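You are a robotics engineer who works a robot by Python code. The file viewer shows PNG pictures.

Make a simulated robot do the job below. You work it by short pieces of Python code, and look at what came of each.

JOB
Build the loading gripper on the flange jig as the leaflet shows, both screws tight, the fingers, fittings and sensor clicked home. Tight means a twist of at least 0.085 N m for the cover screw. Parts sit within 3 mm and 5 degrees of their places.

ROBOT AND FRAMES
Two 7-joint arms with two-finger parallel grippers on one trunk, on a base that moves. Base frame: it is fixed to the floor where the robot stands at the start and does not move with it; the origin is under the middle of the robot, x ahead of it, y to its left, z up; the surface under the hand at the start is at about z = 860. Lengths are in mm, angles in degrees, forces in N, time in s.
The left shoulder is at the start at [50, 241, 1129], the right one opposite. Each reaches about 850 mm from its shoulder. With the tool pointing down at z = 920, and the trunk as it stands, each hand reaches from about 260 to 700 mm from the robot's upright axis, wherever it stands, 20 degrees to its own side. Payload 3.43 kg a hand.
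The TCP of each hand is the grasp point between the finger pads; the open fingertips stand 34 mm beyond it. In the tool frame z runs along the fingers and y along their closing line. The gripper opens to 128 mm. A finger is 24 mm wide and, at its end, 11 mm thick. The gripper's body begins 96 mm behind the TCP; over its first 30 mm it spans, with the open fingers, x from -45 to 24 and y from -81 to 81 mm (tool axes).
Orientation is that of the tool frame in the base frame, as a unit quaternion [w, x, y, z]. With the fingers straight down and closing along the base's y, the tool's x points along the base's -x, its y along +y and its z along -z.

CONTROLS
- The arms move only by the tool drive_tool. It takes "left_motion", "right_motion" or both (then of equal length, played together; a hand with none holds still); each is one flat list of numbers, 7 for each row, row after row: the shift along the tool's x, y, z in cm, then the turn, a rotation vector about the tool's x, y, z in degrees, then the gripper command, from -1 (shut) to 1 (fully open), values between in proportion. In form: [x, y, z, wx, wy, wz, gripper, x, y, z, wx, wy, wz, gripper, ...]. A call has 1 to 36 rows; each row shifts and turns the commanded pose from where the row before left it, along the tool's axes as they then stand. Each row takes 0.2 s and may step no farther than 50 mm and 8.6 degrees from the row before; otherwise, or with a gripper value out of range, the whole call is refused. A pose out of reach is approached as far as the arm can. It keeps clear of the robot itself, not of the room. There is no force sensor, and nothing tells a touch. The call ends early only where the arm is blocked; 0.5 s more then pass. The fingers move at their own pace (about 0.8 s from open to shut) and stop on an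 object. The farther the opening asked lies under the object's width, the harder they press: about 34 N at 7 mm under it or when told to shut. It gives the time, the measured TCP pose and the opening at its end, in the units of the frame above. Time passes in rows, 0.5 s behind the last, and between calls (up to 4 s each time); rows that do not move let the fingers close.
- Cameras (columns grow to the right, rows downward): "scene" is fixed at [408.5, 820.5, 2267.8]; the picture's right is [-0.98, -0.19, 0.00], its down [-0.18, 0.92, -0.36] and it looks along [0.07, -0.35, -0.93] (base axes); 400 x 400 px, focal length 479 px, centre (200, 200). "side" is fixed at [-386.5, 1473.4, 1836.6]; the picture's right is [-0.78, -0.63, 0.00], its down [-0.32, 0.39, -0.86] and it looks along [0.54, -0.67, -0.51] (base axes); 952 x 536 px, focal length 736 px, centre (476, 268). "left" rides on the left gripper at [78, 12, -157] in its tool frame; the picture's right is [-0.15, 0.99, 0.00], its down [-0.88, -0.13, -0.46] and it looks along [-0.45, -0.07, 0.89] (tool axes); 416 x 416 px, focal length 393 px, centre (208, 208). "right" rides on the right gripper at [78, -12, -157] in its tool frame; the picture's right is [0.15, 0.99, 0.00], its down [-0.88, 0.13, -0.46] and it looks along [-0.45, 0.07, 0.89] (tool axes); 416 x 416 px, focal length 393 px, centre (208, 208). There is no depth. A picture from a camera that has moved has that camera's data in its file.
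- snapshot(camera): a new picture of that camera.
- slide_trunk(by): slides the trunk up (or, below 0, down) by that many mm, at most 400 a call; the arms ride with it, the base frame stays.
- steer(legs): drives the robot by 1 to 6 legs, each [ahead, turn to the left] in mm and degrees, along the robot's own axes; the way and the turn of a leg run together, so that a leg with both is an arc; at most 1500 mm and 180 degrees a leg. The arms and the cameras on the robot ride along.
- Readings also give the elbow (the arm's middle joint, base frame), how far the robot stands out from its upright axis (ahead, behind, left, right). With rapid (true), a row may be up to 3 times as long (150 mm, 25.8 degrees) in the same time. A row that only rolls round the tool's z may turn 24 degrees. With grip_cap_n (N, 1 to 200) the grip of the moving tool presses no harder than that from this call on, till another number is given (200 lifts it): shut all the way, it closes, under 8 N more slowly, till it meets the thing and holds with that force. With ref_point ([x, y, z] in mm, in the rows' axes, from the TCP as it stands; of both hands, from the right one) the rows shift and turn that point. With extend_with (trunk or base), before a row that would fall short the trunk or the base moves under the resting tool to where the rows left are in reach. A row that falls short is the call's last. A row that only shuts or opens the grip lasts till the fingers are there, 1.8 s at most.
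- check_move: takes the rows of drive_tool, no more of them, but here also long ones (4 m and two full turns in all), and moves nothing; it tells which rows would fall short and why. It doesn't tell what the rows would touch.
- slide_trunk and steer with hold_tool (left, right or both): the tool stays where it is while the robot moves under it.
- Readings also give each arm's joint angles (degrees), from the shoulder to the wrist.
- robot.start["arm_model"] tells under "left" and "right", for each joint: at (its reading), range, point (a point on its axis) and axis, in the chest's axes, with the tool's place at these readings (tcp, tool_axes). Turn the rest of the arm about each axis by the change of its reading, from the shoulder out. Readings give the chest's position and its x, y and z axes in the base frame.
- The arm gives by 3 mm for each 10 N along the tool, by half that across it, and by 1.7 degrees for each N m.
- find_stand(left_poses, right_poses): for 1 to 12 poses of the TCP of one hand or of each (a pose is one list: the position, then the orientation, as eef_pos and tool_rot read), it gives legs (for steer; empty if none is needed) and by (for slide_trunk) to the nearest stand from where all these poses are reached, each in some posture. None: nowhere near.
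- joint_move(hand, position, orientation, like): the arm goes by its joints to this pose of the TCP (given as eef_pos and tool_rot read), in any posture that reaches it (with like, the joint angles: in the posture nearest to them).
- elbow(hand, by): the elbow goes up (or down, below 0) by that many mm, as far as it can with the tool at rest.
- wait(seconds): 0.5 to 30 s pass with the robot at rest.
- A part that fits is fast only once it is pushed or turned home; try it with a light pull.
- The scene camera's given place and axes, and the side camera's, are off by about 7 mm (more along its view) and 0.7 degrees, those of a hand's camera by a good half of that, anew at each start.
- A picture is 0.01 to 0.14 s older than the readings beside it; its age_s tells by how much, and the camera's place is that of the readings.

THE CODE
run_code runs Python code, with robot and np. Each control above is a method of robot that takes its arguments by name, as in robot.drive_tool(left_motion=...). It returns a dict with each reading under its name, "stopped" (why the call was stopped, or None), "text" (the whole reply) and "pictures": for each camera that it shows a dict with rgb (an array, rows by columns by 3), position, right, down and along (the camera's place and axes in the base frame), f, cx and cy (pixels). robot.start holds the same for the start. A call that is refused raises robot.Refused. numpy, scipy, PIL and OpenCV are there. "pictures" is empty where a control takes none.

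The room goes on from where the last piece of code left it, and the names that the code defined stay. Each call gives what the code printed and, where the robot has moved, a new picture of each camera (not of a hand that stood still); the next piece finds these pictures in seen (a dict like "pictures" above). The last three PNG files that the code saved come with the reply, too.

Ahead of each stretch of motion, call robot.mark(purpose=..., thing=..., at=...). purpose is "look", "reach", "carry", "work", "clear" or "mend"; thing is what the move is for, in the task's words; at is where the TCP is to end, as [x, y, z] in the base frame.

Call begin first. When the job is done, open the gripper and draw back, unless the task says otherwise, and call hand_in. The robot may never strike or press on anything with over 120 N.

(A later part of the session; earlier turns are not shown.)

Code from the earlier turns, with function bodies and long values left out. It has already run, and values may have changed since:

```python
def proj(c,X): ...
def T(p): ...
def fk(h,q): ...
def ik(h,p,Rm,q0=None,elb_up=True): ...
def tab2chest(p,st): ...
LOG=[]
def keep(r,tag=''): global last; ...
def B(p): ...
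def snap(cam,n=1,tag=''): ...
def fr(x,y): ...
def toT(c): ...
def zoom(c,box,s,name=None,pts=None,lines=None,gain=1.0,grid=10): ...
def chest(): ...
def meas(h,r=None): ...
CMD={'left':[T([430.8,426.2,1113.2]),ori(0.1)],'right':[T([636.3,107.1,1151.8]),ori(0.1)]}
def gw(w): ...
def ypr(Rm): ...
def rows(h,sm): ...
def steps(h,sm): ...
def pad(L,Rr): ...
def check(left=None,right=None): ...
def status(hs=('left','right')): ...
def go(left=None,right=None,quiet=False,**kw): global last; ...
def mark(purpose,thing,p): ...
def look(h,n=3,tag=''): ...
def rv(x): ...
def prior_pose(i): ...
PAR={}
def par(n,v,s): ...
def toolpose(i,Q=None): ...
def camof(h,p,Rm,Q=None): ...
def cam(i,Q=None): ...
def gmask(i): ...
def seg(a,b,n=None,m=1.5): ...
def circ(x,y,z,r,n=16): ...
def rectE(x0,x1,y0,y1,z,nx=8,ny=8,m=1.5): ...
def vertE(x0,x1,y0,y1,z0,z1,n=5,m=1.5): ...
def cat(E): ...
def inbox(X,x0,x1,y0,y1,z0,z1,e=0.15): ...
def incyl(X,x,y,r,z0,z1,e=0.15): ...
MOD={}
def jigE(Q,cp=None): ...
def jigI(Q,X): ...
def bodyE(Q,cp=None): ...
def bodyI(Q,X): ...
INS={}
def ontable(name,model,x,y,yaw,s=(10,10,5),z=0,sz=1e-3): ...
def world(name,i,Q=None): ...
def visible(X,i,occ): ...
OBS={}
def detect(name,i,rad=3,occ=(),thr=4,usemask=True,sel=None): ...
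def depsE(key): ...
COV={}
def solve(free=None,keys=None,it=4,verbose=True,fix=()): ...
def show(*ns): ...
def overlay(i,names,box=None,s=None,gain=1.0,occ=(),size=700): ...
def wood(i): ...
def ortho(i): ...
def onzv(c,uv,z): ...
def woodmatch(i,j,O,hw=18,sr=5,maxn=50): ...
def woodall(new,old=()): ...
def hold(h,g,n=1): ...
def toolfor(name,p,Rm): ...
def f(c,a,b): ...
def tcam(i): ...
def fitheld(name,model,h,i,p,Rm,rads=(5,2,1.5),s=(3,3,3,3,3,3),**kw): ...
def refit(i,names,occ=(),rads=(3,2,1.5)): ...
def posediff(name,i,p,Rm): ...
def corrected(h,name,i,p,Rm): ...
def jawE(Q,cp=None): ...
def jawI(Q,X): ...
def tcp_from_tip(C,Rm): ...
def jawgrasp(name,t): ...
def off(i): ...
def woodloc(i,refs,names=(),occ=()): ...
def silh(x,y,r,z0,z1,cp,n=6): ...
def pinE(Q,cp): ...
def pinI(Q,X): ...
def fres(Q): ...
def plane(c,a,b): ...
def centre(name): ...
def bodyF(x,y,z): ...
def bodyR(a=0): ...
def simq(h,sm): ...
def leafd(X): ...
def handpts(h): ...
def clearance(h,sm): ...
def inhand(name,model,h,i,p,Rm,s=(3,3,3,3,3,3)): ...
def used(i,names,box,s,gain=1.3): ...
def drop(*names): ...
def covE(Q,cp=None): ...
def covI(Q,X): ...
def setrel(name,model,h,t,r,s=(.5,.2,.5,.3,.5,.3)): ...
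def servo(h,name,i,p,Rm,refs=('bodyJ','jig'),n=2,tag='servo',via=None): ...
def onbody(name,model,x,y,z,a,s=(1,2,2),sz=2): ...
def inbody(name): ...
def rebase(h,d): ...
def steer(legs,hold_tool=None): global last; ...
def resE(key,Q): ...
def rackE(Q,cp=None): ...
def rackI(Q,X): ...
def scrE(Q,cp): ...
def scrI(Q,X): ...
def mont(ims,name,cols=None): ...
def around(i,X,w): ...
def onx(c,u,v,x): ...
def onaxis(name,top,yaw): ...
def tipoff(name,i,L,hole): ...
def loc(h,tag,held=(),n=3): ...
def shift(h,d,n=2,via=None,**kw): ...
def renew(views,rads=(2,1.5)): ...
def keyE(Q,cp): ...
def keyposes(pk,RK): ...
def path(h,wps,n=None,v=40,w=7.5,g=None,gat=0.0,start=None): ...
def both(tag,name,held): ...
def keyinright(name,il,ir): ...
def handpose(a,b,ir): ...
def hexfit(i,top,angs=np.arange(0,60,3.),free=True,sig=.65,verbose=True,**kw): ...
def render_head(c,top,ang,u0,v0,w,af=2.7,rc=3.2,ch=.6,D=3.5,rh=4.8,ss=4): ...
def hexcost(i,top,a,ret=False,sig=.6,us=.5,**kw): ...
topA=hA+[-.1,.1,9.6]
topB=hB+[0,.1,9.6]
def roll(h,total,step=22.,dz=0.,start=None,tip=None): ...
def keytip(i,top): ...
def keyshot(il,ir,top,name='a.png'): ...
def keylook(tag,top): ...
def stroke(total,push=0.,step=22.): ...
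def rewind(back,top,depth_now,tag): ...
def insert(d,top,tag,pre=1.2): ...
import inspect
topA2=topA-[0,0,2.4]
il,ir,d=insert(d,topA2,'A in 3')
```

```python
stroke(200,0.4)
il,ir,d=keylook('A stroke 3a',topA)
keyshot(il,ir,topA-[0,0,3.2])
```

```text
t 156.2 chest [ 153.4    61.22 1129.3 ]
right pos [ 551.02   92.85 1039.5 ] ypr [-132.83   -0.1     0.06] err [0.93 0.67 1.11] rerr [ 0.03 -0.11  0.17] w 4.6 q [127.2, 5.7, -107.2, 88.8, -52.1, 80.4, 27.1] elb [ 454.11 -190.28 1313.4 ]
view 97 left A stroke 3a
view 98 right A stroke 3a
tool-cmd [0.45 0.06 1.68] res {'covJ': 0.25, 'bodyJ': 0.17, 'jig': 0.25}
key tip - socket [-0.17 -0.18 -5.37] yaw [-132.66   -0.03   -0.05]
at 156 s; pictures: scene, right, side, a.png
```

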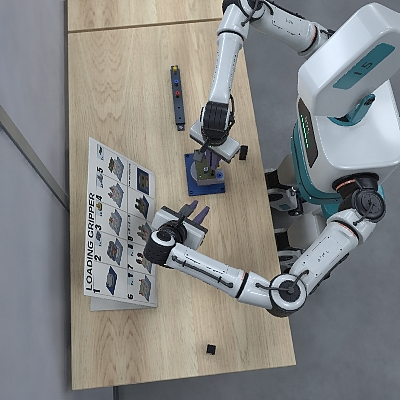

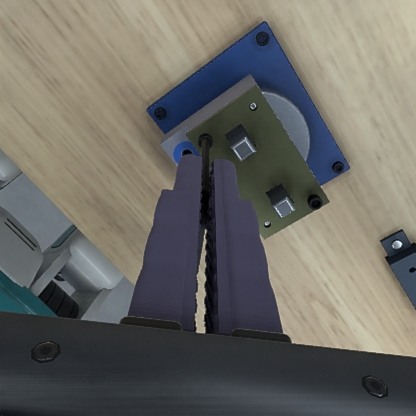

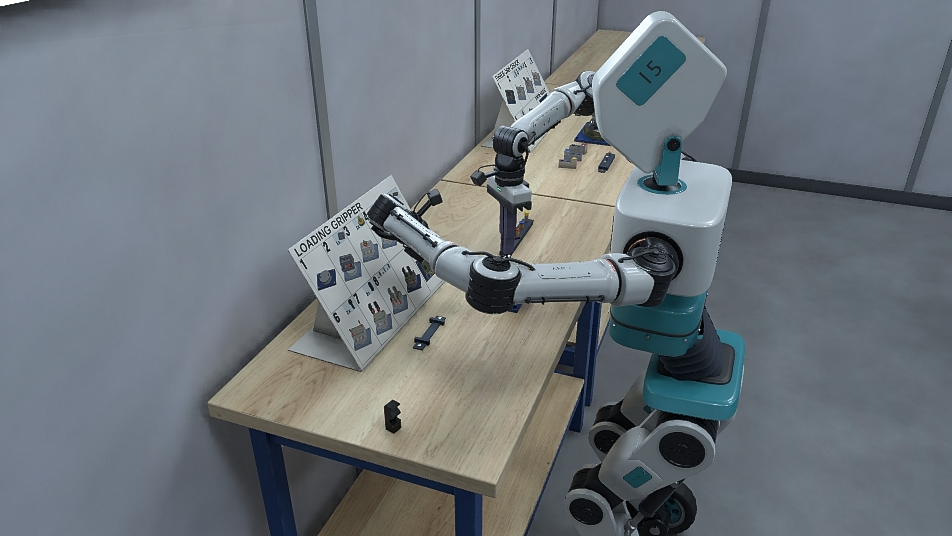

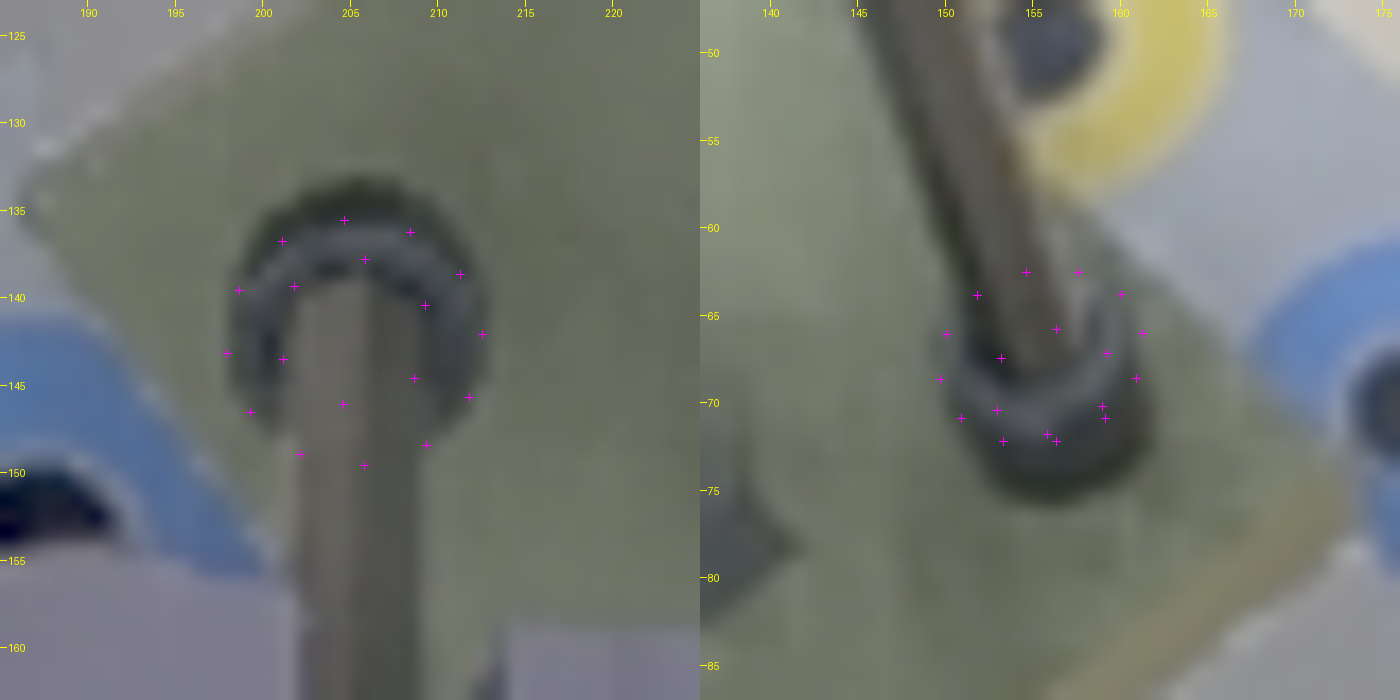

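```python
stroke(100,0.3)
il,ir,d=keylook('A stroke 3b',topA)
keyshot(il,ir,topA-[0,0,3.0])
```

```text
t 158.0 chest [ 153.48   60.78 1129.3 ]
right pos [ 549.9    91.21 1039.3 ] ypr [127.25   0.21  -0.29] err [-0.2  -0.97  1.21] rerr [ 0.35 -0.1   0.25] w 4.6 q [141.2, -0.7, -124.1, 89.2, -33.1, 69.2, 115.0] elb [ 404.57 -157.36 1364.4 ]
view 99 left A stroke 3b
view 100 right A stroke 3b
tool-cmd [ 0.08 -0.44  1.64] res {'covJ': 0.25, 'bodyJ': 0.12, 'jig': 0.17}
key tip - socket [-0.15  0.21 -5.7 ] yaw [127.34   0.21  -0.25]
at 158 s; pictures: scene, right, side, a.png
```

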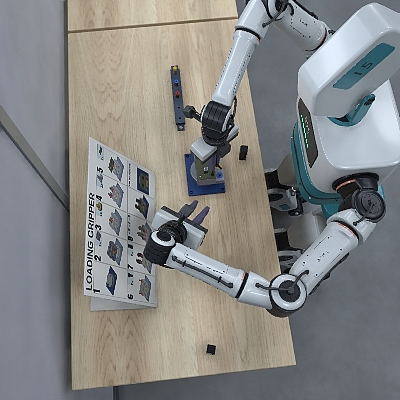

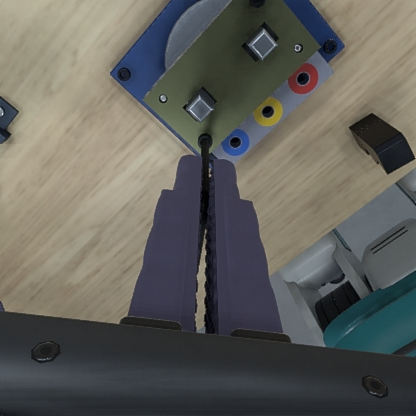

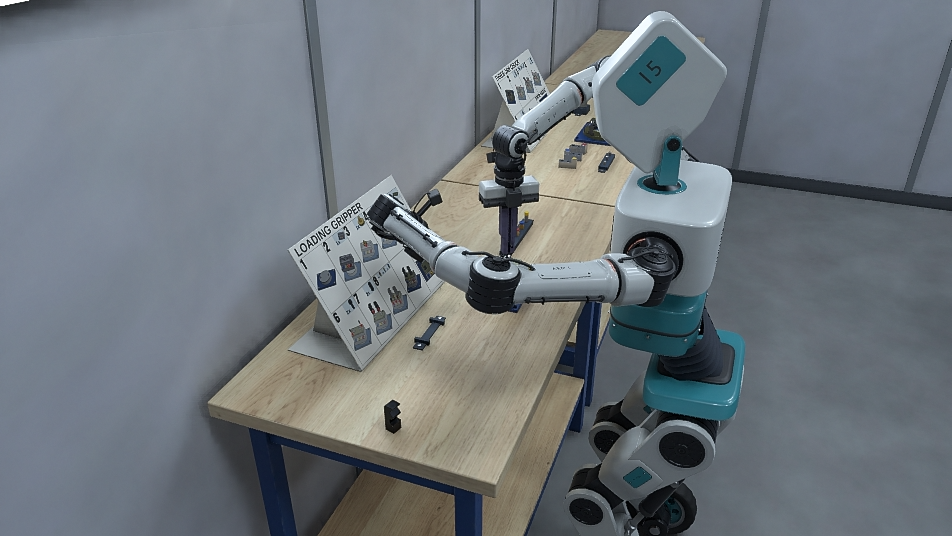

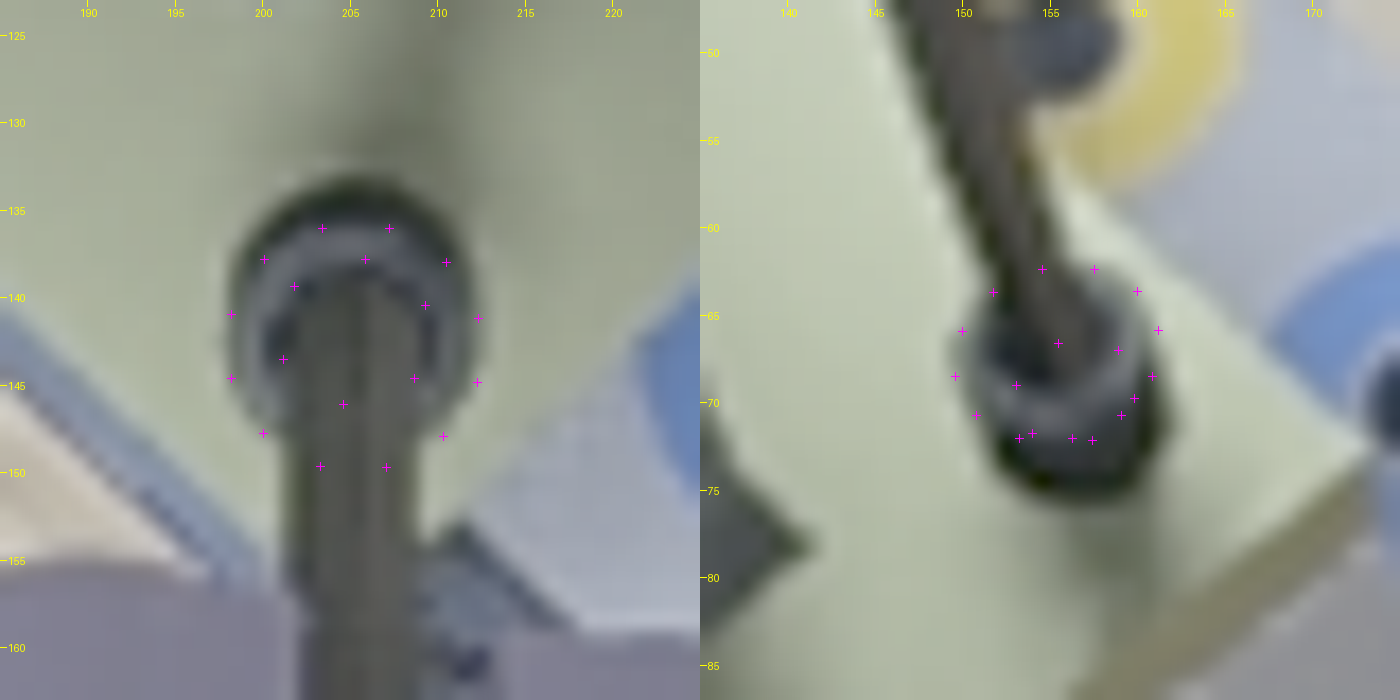

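```python
from scipy.ndimage import map_coordinates
from scipy.optimize import least_squares
idx=[i for i in range(76,len(LOG))]
print([(i,LOG[i].get('tag'),LOG[i].get('h',LOG[i].get('cam'))) for i in idx])
print(LOG[-1].keys())
print(bodyF(-19,40,47.9),bodyF(19,-40,47.9))
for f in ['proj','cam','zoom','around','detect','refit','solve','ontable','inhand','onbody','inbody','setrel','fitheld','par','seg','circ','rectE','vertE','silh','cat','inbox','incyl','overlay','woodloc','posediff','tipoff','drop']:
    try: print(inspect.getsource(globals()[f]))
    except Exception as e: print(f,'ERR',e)
```

```text
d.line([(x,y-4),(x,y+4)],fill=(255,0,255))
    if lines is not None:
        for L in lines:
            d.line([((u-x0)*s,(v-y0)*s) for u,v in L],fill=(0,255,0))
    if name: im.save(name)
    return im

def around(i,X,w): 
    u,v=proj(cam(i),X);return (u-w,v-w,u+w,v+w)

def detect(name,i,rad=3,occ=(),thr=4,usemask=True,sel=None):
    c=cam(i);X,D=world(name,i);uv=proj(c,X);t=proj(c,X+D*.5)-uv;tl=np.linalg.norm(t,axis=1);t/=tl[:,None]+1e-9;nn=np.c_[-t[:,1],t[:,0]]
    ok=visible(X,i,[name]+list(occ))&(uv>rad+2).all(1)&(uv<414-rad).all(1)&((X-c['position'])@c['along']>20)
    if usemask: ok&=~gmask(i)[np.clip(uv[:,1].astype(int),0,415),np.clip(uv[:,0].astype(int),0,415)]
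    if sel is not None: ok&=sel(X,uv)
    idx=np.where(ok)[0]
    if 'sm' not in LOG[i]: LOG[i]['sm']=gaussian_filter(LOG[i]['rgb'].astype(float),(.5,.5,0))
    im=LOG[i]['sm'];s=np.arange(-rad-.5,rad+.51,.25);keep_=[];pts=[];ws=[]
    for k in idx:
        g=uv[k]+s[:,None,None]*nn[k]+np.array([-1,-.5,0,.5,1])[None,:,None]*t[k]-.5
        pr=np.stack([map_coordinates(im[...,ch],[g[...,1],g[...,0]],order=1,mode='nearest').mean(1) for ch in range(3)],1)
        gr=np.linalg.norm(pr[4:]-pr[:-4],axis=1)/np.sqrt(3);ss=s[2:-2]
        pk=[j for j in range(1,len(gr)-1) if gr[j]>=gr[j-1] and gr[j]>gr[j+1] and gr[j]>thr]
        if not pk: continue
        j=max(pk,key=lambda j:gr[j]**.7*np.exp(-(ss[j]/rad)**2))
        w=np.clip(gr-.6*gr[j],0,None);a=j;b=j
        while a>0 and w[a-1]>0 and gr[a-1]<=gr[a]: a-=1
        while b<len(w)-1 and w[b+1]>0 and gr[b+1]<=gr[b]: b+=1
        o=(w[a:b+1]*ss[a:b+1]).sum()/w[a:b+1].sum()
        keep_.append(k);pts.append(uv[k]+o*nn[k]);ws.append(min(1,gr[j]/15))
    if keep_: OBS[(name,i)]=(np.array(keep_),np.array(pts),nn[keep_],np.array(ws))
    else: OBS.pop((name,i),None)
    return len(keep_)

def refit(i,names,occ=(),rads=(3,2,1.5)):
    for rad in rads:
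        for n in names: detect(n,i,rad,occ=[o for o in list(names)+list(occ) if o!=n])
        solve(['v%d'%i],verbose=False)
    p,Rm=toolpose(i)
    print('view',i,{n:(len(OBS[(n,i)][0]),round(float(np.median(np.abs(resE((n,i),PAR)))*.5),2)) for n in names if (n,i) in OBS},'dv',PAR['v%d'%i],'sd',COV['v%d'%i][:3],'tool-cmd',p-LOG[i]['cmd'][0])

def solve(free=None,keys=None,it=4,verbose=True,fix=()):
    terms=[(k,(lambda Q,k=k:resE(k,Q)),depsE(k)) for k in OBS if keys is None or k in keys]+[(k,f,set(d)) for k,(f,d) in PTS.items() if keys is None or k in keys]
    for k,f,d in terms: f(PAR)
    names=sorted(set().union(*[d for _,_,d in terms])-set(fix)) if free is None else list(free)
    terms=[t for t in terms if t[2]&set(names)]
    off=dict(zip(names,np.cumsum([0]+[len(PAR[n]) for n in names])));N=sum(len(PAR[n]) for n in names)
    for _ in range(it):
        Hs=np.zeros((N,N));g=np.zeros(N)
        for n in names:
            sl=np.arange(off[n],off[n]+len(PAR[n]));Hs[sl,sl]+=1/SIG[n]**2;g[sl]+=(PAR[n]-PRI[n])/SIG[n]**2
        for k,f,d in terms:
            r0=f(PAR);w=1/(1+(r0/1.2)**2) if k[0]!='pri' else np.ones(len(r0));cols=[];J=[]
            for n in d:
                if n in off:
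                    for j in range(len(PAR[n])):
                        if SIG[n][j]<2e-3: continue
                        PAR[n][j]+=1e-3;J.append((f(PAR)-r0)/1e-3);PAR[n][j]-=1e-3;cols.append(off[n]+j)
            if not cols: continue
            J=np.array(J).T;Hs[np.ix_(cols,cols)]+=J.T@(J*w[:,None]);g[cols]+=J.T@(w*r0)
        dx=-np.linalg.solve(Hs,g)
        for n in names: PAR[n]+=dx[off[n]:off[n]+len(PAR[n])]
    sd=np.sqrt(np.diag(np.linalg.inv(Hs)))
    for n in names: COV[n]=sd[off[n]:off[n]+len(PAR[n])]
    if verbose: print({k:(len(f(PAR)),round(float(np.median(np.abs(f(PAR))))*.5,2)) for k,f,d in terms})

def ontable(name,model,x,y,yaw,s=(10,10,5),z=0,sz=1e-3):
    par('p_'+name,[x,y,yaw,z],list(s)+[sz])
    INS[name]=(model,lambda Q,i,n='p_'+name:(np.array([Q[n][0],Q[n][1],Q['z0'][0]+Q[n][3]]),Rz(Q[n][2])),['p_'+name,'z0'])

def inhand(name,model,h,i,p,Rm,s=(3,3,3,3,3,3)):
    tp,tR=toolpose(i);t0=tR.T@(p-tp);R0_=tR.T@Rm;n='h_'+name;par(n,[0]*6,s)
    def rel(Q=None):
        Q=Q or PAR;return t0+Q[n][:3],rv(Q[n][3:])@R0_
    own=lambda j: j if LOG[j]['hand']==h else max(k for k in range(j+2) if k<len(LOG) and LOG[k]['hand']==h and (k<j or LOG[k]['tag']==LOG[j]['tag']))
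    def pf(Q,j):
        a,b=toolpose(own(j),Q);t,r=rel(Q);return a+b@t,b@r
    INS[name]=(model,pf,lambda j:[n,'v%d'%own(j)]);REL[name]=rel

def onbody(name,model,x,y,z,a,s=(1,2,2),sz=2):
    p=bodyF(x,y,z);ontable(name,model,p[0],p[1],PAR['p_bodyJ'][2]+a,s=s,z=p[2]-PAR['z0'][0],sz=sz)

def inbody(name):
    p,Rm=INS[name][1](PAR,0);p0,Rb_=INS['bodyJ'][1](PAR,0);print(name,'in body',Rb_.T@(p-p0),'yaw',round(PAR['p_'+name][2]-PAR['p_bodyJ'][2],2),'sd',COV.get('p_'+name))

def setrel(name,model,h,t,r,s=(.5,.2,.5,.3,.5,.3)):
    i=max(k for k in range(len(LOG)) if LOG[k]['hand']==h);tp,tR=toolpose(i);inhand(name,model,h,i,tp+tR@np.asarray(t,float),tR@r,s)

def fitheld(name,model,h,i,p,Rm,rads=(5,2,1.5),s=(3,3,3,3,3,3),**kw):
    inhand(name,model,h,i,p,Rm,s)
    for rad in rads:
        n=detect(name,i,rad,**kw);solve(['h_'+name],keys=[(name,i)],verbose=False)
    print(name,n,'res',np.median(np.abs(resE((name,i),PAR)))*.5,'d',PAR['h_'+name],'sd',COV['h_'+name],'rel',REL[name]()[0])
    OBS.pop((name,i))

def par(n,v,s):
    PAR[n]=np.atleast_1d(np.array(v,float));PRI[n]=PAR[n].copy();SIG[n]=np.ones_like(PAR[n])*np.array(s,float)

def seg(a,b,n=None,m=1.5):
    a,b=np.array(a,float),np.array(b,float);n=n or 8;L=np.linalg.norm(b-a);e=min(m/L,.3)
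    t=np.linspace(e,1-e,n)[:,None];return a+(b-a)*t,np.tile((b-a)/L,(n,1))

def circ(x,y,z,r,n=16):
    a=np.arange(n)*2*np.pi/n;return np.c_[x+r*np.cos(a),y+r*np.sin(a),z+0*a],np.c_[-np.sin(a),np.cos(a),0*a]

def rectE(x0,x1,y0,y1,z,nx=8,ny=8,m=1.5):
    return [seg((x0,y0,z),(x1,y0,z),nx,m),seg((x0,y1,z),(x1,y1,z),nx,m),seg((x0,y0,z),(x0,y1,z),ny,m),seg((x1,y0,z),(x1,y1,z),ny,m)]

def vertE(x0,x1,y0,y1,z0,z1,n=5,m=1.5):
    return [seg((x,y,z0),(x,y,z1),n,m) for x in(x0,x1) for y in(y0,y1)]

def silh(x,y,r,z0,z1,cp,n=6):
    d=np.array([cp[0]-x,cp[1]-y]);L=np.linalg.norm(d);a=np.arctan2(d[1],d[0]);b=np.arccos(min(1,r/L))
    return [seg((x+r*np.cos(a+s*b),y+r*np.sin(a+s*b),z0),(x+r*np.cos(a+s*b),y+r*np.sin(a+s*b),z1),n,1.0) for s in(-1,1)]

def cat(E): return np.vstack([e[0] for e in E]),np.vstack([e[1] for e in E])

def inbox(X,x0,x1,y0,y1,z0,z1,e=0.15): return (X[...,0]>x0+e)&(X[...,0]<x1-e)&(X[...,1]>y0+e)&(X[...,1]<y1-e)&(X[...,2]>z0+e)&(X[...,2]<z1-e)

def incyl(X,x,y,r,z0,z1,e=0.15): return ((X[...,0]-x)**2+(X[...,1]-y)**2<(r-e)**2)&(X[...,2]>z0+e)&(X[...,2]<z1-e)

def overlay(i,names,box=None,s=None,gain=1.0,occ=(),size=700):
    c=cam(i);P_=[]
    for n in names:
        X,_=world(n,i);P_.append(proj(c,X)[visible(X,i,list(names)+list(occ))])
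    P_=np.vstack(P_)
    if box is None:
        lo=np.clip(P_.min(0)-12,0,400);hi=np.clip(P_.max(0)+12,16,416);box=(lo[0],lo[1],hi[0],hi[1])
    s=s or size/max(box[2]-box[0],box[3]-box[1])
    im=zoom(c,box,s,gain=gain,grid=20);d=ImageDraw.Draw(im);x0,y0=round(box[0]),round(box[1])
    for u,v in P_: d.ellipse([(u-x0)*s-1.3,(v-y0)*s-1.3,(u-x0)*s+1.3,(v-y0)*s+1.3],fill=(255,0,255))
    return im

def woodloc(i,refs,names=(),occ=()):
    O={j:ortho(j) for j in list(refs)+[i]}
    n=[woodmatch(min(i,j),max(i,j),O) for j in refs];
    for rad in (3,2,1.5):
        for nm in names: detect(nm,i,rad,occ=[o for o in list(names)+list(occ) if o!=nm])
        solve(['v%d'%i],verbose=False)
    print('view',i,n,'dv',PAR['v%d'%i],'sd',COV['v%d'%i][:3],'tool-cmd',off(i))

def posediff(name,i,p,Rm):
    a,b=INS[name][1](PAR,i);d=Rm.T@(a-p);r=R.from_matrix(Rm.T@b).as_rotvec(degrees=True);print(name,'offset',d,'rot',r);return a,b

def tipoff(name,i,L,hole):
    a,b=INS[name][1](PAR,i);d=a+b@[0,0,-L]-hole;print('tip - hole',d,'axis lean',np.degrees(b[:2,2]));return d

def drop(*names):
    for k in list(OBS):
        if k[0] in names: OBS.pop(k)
at 158 s; pictures: none, as the robot has not moved
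```

```python
print([(i,LOG[i].get('tag'),LOG[i]['hand']) for i in range(0,len(LOG))])
print(bodyF(-19,40,47.9),bodyF(19,-40,47.9))
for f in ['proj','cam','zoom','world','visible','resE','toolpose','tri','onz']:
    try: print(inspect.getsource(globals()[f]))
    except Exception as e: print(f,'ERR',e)
print(list(MOD))
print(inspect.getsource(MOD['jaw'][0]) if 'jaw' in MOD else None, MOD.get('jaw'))
```

```text
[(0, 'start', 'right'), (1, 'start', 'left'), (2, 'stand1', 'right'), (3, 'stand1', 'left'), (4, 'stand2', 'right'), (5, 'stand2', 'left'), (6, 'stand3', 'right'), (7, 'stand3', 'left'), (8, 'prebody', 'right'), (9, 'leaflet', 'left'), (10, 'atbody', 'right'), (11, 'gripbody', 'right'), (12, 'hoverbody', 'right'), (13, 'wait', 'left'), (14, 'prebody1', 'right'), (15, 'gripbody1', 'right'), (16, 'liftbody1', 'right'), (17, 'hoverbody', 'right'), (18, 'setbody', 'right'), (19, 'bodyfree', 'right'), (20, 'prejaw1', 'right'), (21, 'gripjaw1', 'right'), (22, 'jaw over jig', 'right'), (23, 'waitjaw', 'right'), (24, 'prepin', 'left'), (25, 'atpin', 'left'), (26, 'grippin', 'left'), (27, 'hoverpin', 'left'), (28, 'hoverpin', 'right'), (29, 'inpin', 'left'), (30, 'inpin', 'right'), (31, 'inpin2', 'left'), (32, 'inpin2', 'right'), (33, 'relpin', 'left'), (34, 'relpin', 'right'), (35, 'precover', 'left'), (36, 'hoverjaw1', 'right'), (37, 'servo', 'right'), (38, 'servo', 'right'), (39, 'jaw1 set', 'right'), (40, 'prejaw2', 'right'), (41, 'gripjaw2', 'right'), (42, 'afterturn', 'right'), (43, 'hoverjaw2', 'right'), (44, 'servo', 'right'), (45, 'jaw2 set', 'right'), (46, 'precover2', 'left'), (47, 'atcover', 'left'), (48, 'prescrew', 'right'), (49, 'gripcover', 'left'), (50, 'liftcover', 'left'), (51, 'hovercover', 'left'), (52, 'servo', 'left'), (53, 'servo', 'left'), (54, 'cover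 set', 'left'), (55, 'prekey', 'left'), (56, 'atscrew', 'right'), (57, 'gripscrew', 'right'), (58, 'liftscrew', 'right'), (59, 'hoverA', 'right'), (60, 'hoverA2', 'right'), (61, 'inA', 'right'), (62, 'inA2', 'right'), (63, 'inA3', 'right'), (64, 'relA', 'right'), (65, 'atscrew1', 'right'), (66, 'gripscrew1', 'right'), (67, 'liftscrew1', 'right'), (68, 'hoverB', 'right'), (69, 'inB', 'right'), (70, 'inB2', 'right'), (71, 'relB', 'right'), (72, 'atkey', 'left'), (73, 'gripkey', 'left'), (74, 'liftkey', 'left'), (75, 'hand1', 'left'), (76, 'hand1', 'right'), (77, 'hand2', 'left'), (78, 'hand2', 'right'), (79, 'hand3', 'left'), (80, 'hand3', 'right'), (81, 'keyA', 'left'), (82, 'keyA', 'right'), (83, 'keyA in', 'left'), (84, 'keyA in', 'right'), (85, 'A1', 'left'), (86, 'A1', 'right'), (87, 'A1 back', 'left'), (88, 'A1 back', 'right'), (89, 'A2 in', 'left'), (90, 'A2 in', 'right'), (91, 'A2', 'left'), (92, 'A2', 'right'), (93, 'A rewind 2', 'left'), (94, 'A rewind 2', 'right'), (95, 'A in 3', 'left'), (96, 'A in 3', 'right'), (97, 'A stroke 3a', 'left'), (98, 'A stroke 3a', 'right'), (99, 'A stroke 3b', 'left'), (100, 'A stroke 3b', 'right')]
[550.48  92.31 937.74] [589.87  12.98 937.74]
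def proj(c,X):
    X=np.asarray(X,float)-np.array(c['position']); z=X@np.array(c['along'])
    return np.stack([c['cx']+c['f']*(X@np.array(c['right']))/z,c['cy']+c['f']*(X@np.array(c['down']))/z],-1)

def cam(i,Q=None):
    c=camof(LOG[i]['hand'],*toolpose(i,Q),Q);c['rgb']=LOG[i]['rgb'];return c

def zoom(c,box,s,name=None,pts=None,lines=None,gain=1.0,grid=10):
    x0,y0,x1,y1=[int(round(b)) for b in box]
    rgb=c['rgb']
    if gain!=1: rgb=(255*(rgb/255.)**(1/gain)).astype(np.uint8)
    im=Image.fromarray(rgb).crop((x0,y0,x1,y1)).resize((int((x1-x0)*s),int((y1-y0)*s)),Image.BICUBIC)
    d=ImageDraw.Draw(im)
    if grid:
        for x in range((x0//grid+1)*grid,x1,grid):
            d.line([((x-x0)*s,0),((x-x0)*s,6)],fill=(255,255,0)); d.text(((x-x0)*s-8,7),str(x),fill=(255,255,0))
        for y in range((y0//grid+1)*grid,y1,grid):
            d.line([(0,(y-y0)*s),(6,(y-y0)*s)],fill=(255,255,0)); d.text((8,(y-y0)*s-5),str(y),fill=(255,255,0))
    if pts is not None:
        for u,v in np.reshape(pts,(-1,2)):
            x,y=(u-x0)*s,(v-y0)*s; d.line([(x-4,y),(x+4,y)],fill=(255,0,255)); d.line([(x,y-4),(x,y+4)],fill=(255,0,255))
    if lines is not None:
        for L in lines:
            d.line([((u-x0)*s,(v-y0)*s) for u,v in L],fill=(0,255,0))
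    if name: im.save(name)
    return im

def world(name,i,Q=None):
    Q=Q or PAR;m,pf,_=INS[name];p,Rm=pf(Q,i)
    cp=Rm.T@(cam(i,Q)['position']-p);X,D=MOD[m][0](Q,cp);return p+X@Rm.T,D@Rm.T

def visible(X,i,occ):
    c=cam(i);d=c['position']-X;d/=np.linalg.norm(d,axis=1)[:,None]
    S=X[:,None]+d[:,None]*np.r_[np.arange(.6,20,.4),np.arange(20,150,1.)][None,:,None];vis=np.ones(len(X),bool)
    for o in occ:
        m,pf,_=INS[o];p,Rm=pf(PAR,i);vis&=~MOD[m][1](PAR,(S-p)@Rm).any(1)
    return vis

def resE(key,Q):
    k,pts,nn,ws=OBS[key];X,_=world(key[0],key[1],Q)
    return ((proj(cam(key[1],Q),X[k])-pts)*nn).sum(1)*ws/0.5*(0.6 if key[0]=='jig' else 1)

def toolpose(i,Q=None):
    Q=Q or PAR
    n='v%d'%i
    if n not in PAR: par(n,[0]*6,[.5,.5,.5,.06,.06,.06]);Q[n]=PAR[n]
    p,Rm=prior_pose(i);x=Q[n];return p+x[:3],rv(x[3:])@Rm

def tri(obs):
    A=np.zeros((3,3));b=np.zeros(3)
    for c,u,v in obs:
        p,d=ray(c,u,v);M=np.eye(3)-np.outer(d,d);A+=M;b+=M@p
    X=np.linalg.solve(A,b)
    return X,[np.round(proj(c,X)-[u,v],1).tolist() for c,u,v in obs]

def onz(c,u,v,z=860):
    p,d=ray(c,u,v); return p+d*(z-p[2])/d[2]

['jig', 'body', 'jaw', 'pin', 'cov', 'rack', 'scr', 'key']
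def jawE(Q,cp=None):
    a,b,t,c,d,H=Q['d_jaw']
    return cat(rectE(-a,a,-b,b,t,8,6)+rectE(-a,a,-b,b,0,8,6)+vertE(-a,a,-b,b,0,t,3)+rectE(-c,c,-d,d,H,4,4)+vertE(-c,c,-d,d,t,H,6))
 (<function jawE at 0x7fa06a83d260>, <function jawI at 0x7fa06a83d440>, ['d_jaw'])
at 158 s; pictures: none, as the robot has not moved
```

```python
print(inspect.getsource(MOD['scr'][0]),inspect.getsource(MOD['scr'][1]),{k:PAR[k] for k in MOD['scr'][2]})
print([k for k in INS],[k for k in PAR if not k.startswith('v')])
ims=[]
for i in (81,87,93,99):
    ims.append(zoom(cam(i),around(i,topA-[0,0,4],14),16,gain=2,grid=5,pts=proj(cam(i),circ(topA[0],topA[1],937.74,5,24)[0])))
mont(ims,'a.png')
ims=[]
for i in (81,87,93,99):
    ims.append(zoom(cam(i),around(i,topB-[0,0,4],14),16,gain=2,grid=5,pts=proj(cam(i),circ(topB[0],topB[1],937.74,5,24)[0])))
mont(ims,'b.png')
```

```text
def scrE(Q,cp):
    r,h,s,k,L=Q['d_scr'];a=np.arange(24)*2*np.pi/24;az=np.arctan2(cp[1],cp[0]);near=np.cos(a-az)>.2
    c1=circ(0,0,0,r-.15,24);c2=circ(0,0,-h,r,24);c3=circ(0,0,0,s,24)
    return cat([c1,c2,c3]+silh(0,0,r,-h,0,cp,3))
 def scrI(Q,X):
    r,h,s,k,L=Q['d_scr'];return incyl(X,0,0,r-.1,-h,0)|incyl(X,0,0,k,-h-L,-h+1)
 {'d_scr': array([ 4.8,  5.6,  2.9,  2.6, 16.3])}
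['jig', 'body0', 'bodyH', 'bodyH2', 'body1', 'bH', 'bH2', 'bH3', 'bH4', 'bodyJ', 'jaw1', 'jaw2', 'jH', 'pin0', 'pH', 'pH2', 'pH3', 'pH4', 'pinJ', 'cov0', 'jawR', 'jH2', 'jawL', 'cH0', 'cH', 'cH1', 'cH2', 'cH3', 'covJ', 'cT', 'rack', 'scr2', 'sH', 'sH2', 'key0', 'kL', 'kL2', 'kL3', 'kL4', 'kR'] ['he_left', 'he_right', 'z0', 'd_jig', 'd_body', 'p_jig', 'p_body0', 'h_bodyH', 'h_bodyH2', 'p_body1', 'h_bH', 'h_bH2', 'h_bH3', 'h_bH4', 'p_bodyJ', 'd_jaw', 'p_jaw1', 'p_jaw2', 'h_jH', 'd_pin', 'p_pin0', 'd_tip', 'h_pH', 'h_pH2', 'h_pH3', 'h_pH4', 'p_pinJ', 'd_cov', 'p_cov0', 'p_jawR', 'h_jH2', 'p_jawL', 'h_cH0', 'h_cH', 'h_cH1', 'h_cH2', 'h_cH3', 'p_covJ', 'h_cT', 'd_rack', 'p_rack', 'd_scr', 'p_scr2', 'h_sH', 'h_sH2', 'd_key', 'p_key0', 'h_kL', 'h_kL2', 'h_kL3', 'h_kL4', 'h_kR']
at 158 s; pictures: a.png, b.png
```

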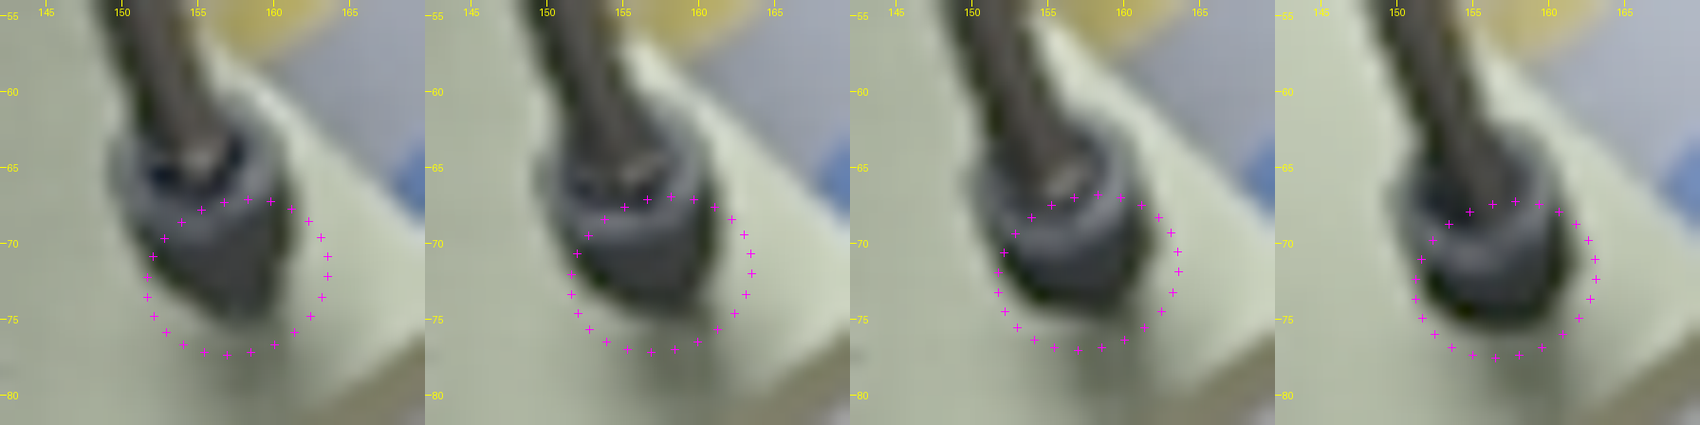

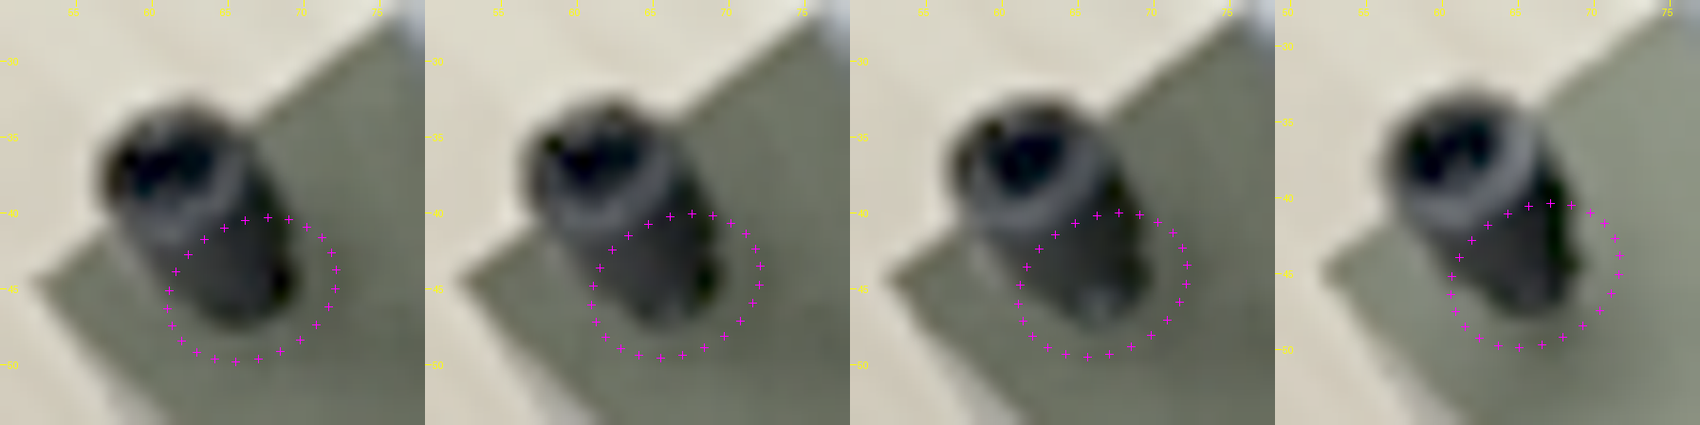

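```python
def fitscr(name,top,views,dz=0,occ=('kR',)):
    ontable(name,'scr',top[0],top[1],0,s=(.4,.4,1e-3),z=top[2]+dz-PAR['z0'][0],sz=1.5)
    for rad in (2,1.5,1.2):
        for i in views: detect(name,i,rad,occ=list(occ))
        solve(['p_'+name],keys=[(name,i) for i in views],verbose=False)
    q=PAR['p_'+name];print(name,views,'dxy',q[:2]-top[:2],'top over cover',round(q[3]+PAR['z0'][0]-937.74,2),'sd',COV['p_'+name][3].round(2),[(len(OBS[(name,i)][0]),round(float(np.median(np.abs(resE((name,i),PAR))))*.5,2)) for i in views])
    drop(name)
for v,dz in (((81,82),0),((83,84),0),((85,86),-1),((87,88),-1),((91,92),-2),((93,94),-2),((95,96),-2),((97,98),-2.6),((99,100),-3)): fitscr('sA',topA,v,dz)
mont([overlay(i,['sA'],box=around(i,topA-[0,0,5],14),gain=2,size=600,occ=['kR']) for i in (99,100)],'a.png')
```

```text
sA (81, 82) dxy [ 0.08 -0.1 ] top over cover 9.7 sd 0.14 [(52, 0.18), (56, 0.18)]
sA (83, 84) dxy [ 0.2  -0.08] top over cover 9.67 sd 0.14 [(52, 0.23), (55, 0.15)]
sA (85, 86) dxy [ 0.23 -0.06] top over cover 8.94 sd 0.14 [(53, 0.23), (55, 0.18)]
sA (87, 88) dxy [ 0.09 -0.04] top over cover 8.91 sd 0.14 [(52, 0.15), (52, 0.1)]
sA (91, 92) dxy [0.36 0.03] top over cover 8.22 sd 0.14 [(51, 0.22), (54, 0.21)]
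sA (93, 94) dxy [0.13 0.02] top over cover 8.17 sd 0.14 [(53, 0.19), (51, 0.14)]
sA (95, 96) dxy [ 0.14 -0.11] top over cover 8.2 sd 0.13 [(52, 0.2), (54, 0.15)]
sA (97, 98) dxy [0.21 0.07] top over cover 7.69 sd 0.31 [(55, 0.11), (53, 0.2)]
sA (99, 100) dxy [ 0.17 -0.06] top over cover 7.23 sd 0.14 [(54, 0.24), (54, 0.15)]
at 158 s; pictures: a.png
```

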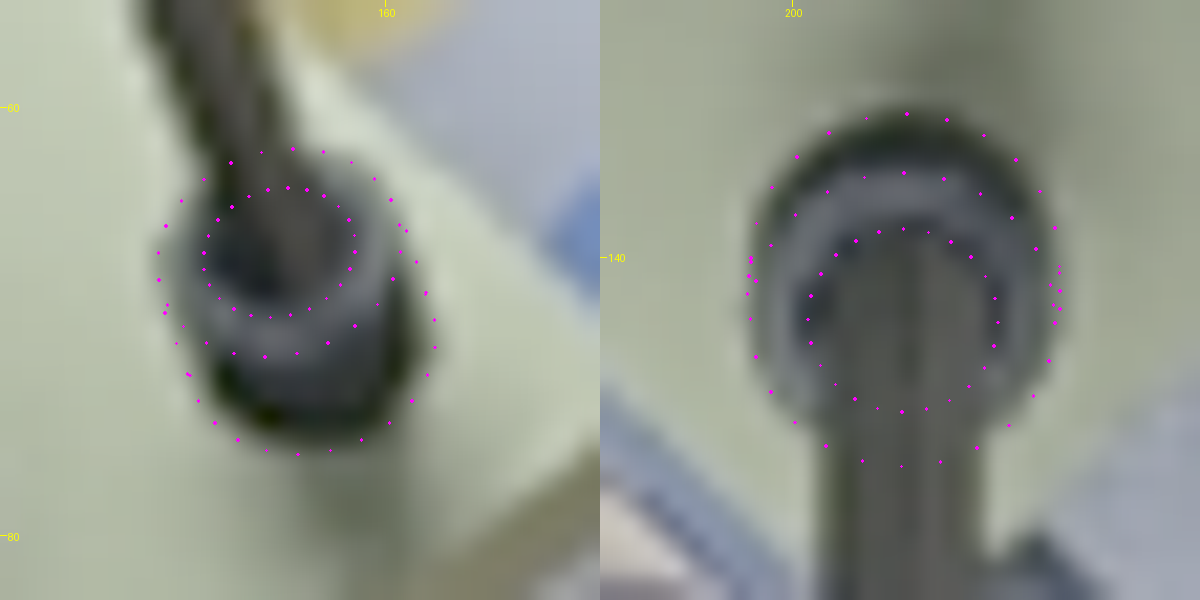

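```python
tA=np.array([topA[0]+.15,topA[1]-.05,937.74+7.2])
il,ir,d=rewind(298,tA,3.3,'A rewind 3')
keyshot(il,ir,tA)
```

```text
t 162.0 chest [ 153.63   60.95 1129.4 ]
right pos [ 550.5    92.18 1044.3 ] ypr [67.25 -0.02  0.32] err [ 0.41 -0.   -0.33] rerr [0.11 0.3  0.25] w 4.6 q [107.1, 7.5, -82.5, 88.4, -72.8, 99.8, -163.6] elb [ 499.66 -203.06 1223.2 ]
view 101 left A rewind 3
view 102 right A rewind 3
tool-cmd [ 0.38 -0.39  0.47] res {'covJ': 0.3, 'bodyJ': 0.23, 'jig': 0.27}
key tip - socket [-0.34 -0.23  2.06] yaw [66.96 -0.06  0.32]
at 162 s; pictures: scene, right, side, a.png
```

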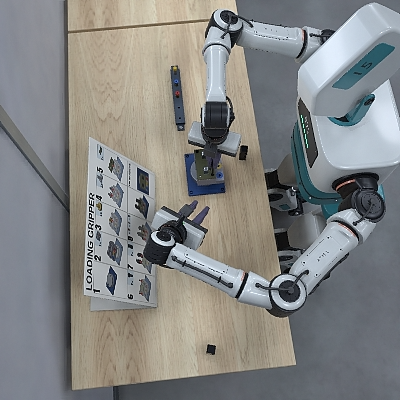

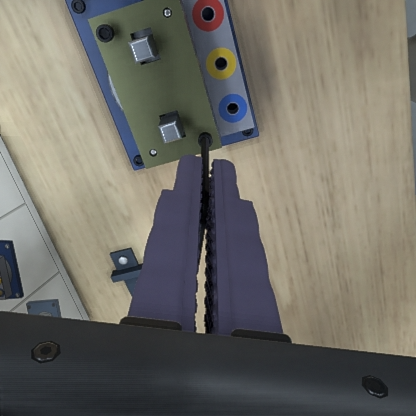

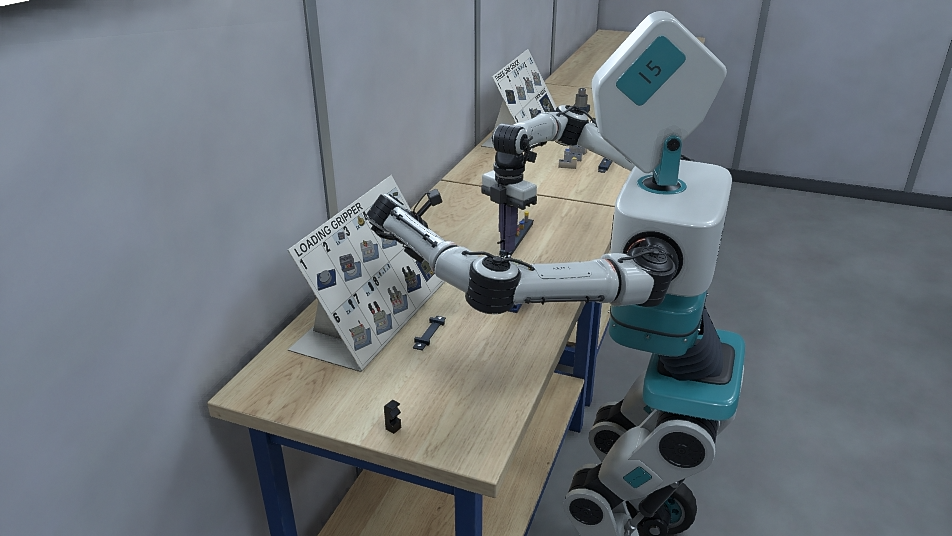

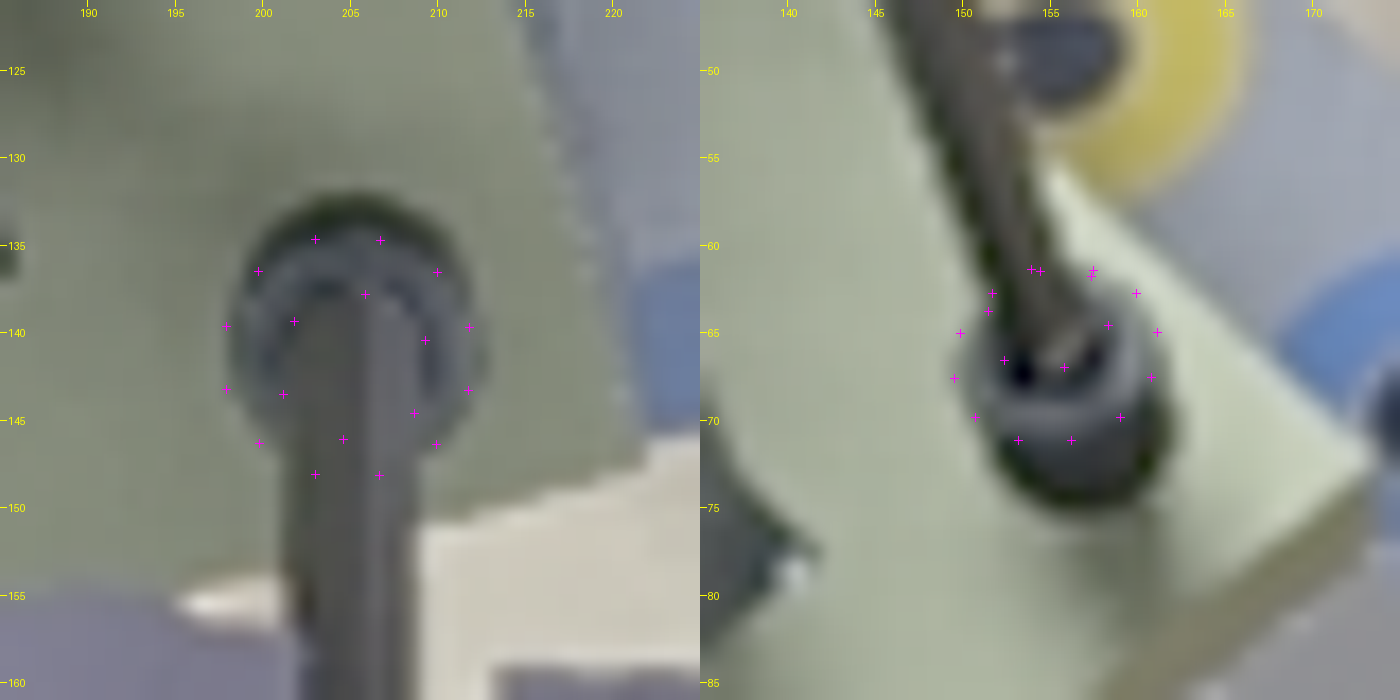

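```python
il,ir,d=insert(d,tA,'A in 4',pre=2.0)
if d[2]<-2.6:
    stroke(300,0.6)
    il,ir,d=keylook('A stroke 4',tA)
    fitscr('sA',topA,(il,ir),-3.3)
keyshot(il,ir,tA-[0,0,.8])
```

```text
t 162.7 chest [ 153.6    60.85 1129.5 ]
right pos [ 550.03   92.01 1039.2 ] ypr [67.25 -0.02  0.32] err [-0.33 -0.36  1.13] rerr [0.11 0.3  0.25] w 4.6 q [106.6, 7.5, -82.9, 88.7, -73.3, 99.3, -163.5] elb [ 500.7  -200.03 1220.6 ]
view 103 left A in 4
view 104 right A in 4
tool-cmd [0.35 0.27 1.92] res {'covJ': 0.29, 'bodyJ': 0.11, 'jig': 0.2}
key tip - socket [ 0.02  0.55 -3.05] yaw [67.22 -0.06  0.23]
t 166.4 chest [ 153.54   60.97 1128.8 ]
right pos [ 551.19   92.7  1038.5 ] ypr [127.11   0.22   0.07] err [0.82 0.34 1.03] rerr [0.13 0.19 0.11] w 4.6 q [139.9, -0.3, -122.8, 88.7, -34.7, 70.5, 116.2] elb [ 412.08 -160.49 1359.6 ]
view 105 left A stroke 4
view 106 right A stroke 4
tool-cmd [0.46 0.07 1.5 ] res {'covJ': 0.21, 'bodyJ': 0.1, 'jig': 0.14}
key tip - socket [-0.25  0.42 -4.07] yaw [127.05   0.18   0.22]
sA (105, 106) dxy [0.19 0.  ] top over cover 6.6 sd 0.14 [(52, 0.19), (54, 0.17)]
at 166 s; pictures: scene, right, side, a.png
```

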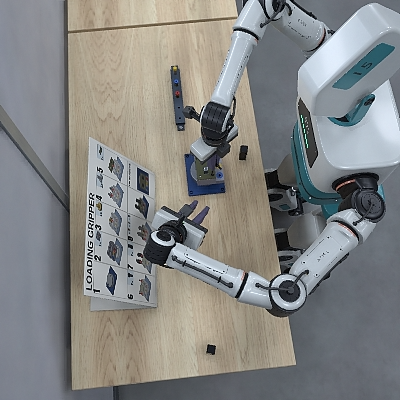

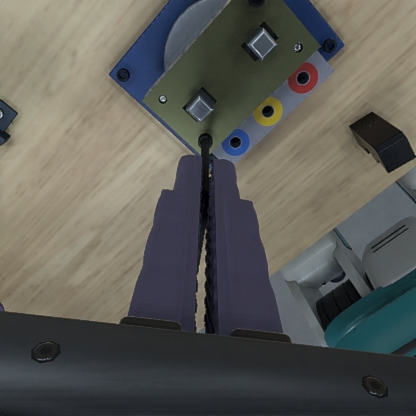

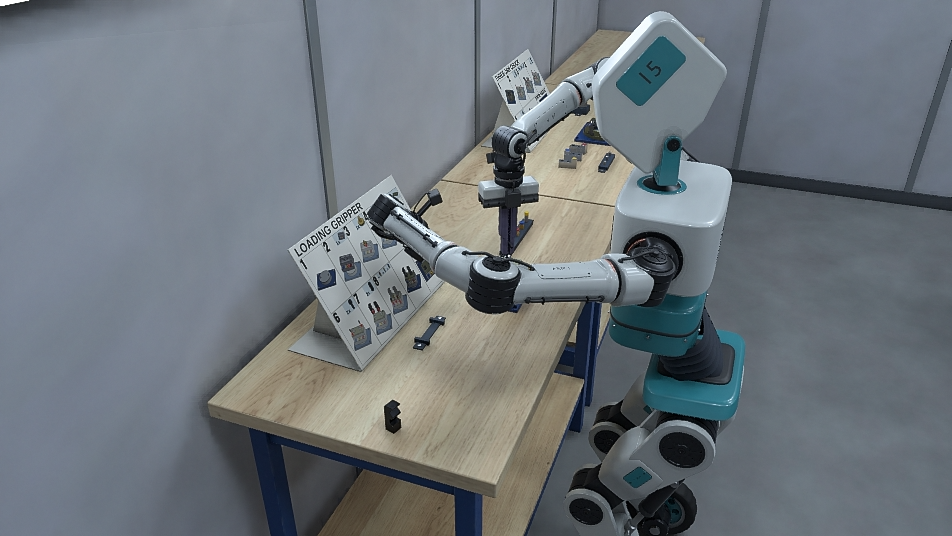

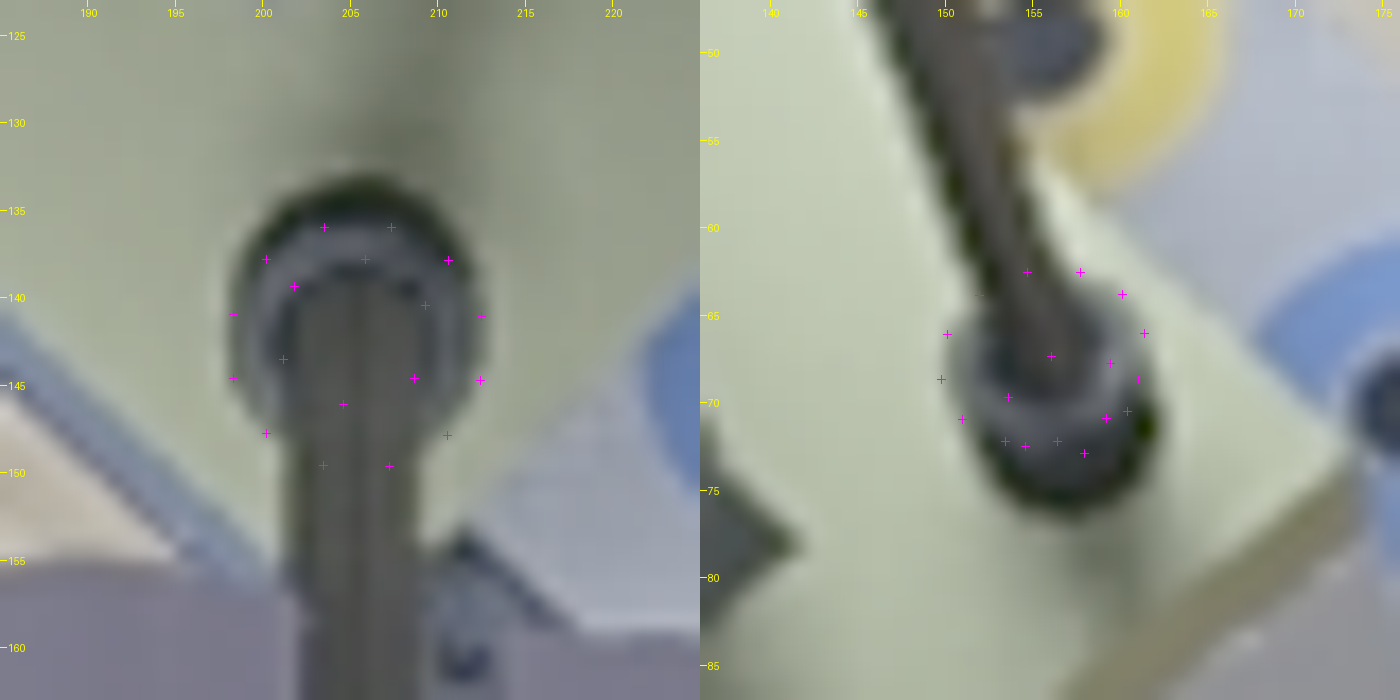

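```python
tA=np.array([topA[0]+.15,topA[1]-.05,937.74+6.45])
il,ir,d=rewind(298,tA,3.3,'A rewind 4')
if np.hypot(*d[:2])<0.9 and d[2]>0.8:
    il,ir,d=insert(d,tA,'A in 5',pre=2.0)
    if d[2]<-2.6:
        stroke(120,0.3)
        il,ir,d=keylook('A stroke 5a',tA)
        fitscr('sA',topA,(il,ir),-3.5)
keyshot(il,ir,tA-[0,0,.3])
```

```text
t 170.5 chest [ 153.39   61.86 1128.9 ]
right pos [ 549.79   90.51 1045.4 ] ypr [67.57  0.24  0.09] err [-0.58 -1.85  1.53] rerr [ 0.26 -0.01  0.57] w 4.6 q [106.2, 7.4, -81.3, 88.4, -73.7, 100.6, -163.6] elb [ 500.87 -200.82 1220.2 ]
view 107 left A rewind 4
view 108 right A rewind 4
tool-cmd [ 0.19 -0.43  1.41] res {'covJ': 0.24, 'bodyJ': 0.18, 'jig': 0.2}
key tip - socket [0.   0.23 2.98] yaw [67.31  0.17  0.25]
t 171.2 chest [ 153.17   61.82 1129.1 ]
right pos [ 550.67   91.71 1038.9 ] ypr [67.32  0.32  0.02] err [ 0.31 -0.47  2.52] rerr [ 0.3  -0.11  0.32] w 4.6 q [105.7, 7.6, -81.7, 89.0, -74.3, 100.0, -163.2] elb [ 499.65 -200.02 1217.4 ]
view 109 left A in 5
view 110 right A in 5
tool-cmd [0.03 0.04 2.69] res {'covJ': 0.31, 'bodyJ': 0.12, 'jig': 0.21}
key tip - socket [ 0.02  0.51 -3.21] yaw [67.35  0.21  0.15]
t 173.0 chest [ 153.45   61.73 1129.2 ]
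right pos [ 551.05   91.9  1038.6 ] ypr [-52.38  -0.32   0.26] err [ 0.68 -0.27  2.52] rerr [ 0.41 -0.01  0.62] w 4.6 q [115.1, 8.0, -93.0, 89.1, -65.1, 90.7, -46.9] elb [ 485.11 -200.39 1260.5 ]
view 111 left A stroke 5a
view 112 right A stroke 5a
tool-cmd [ 0.49 -0.34  2.63] res {'covJ': 0.27, 'bodyJ': 0.11, 'jig': 0.31}
key tip - socket [ 0.35 -0.31 -3.57] yaw [-52.29  -0.26   0.18]
sA (111, 112) dxy [ 0.24 -0.04] top over cover 6.31 sd 0.17 [(55, 0.14), (55, 0.2)]
at 173 s; pictures: scene, right, side, a.png
```

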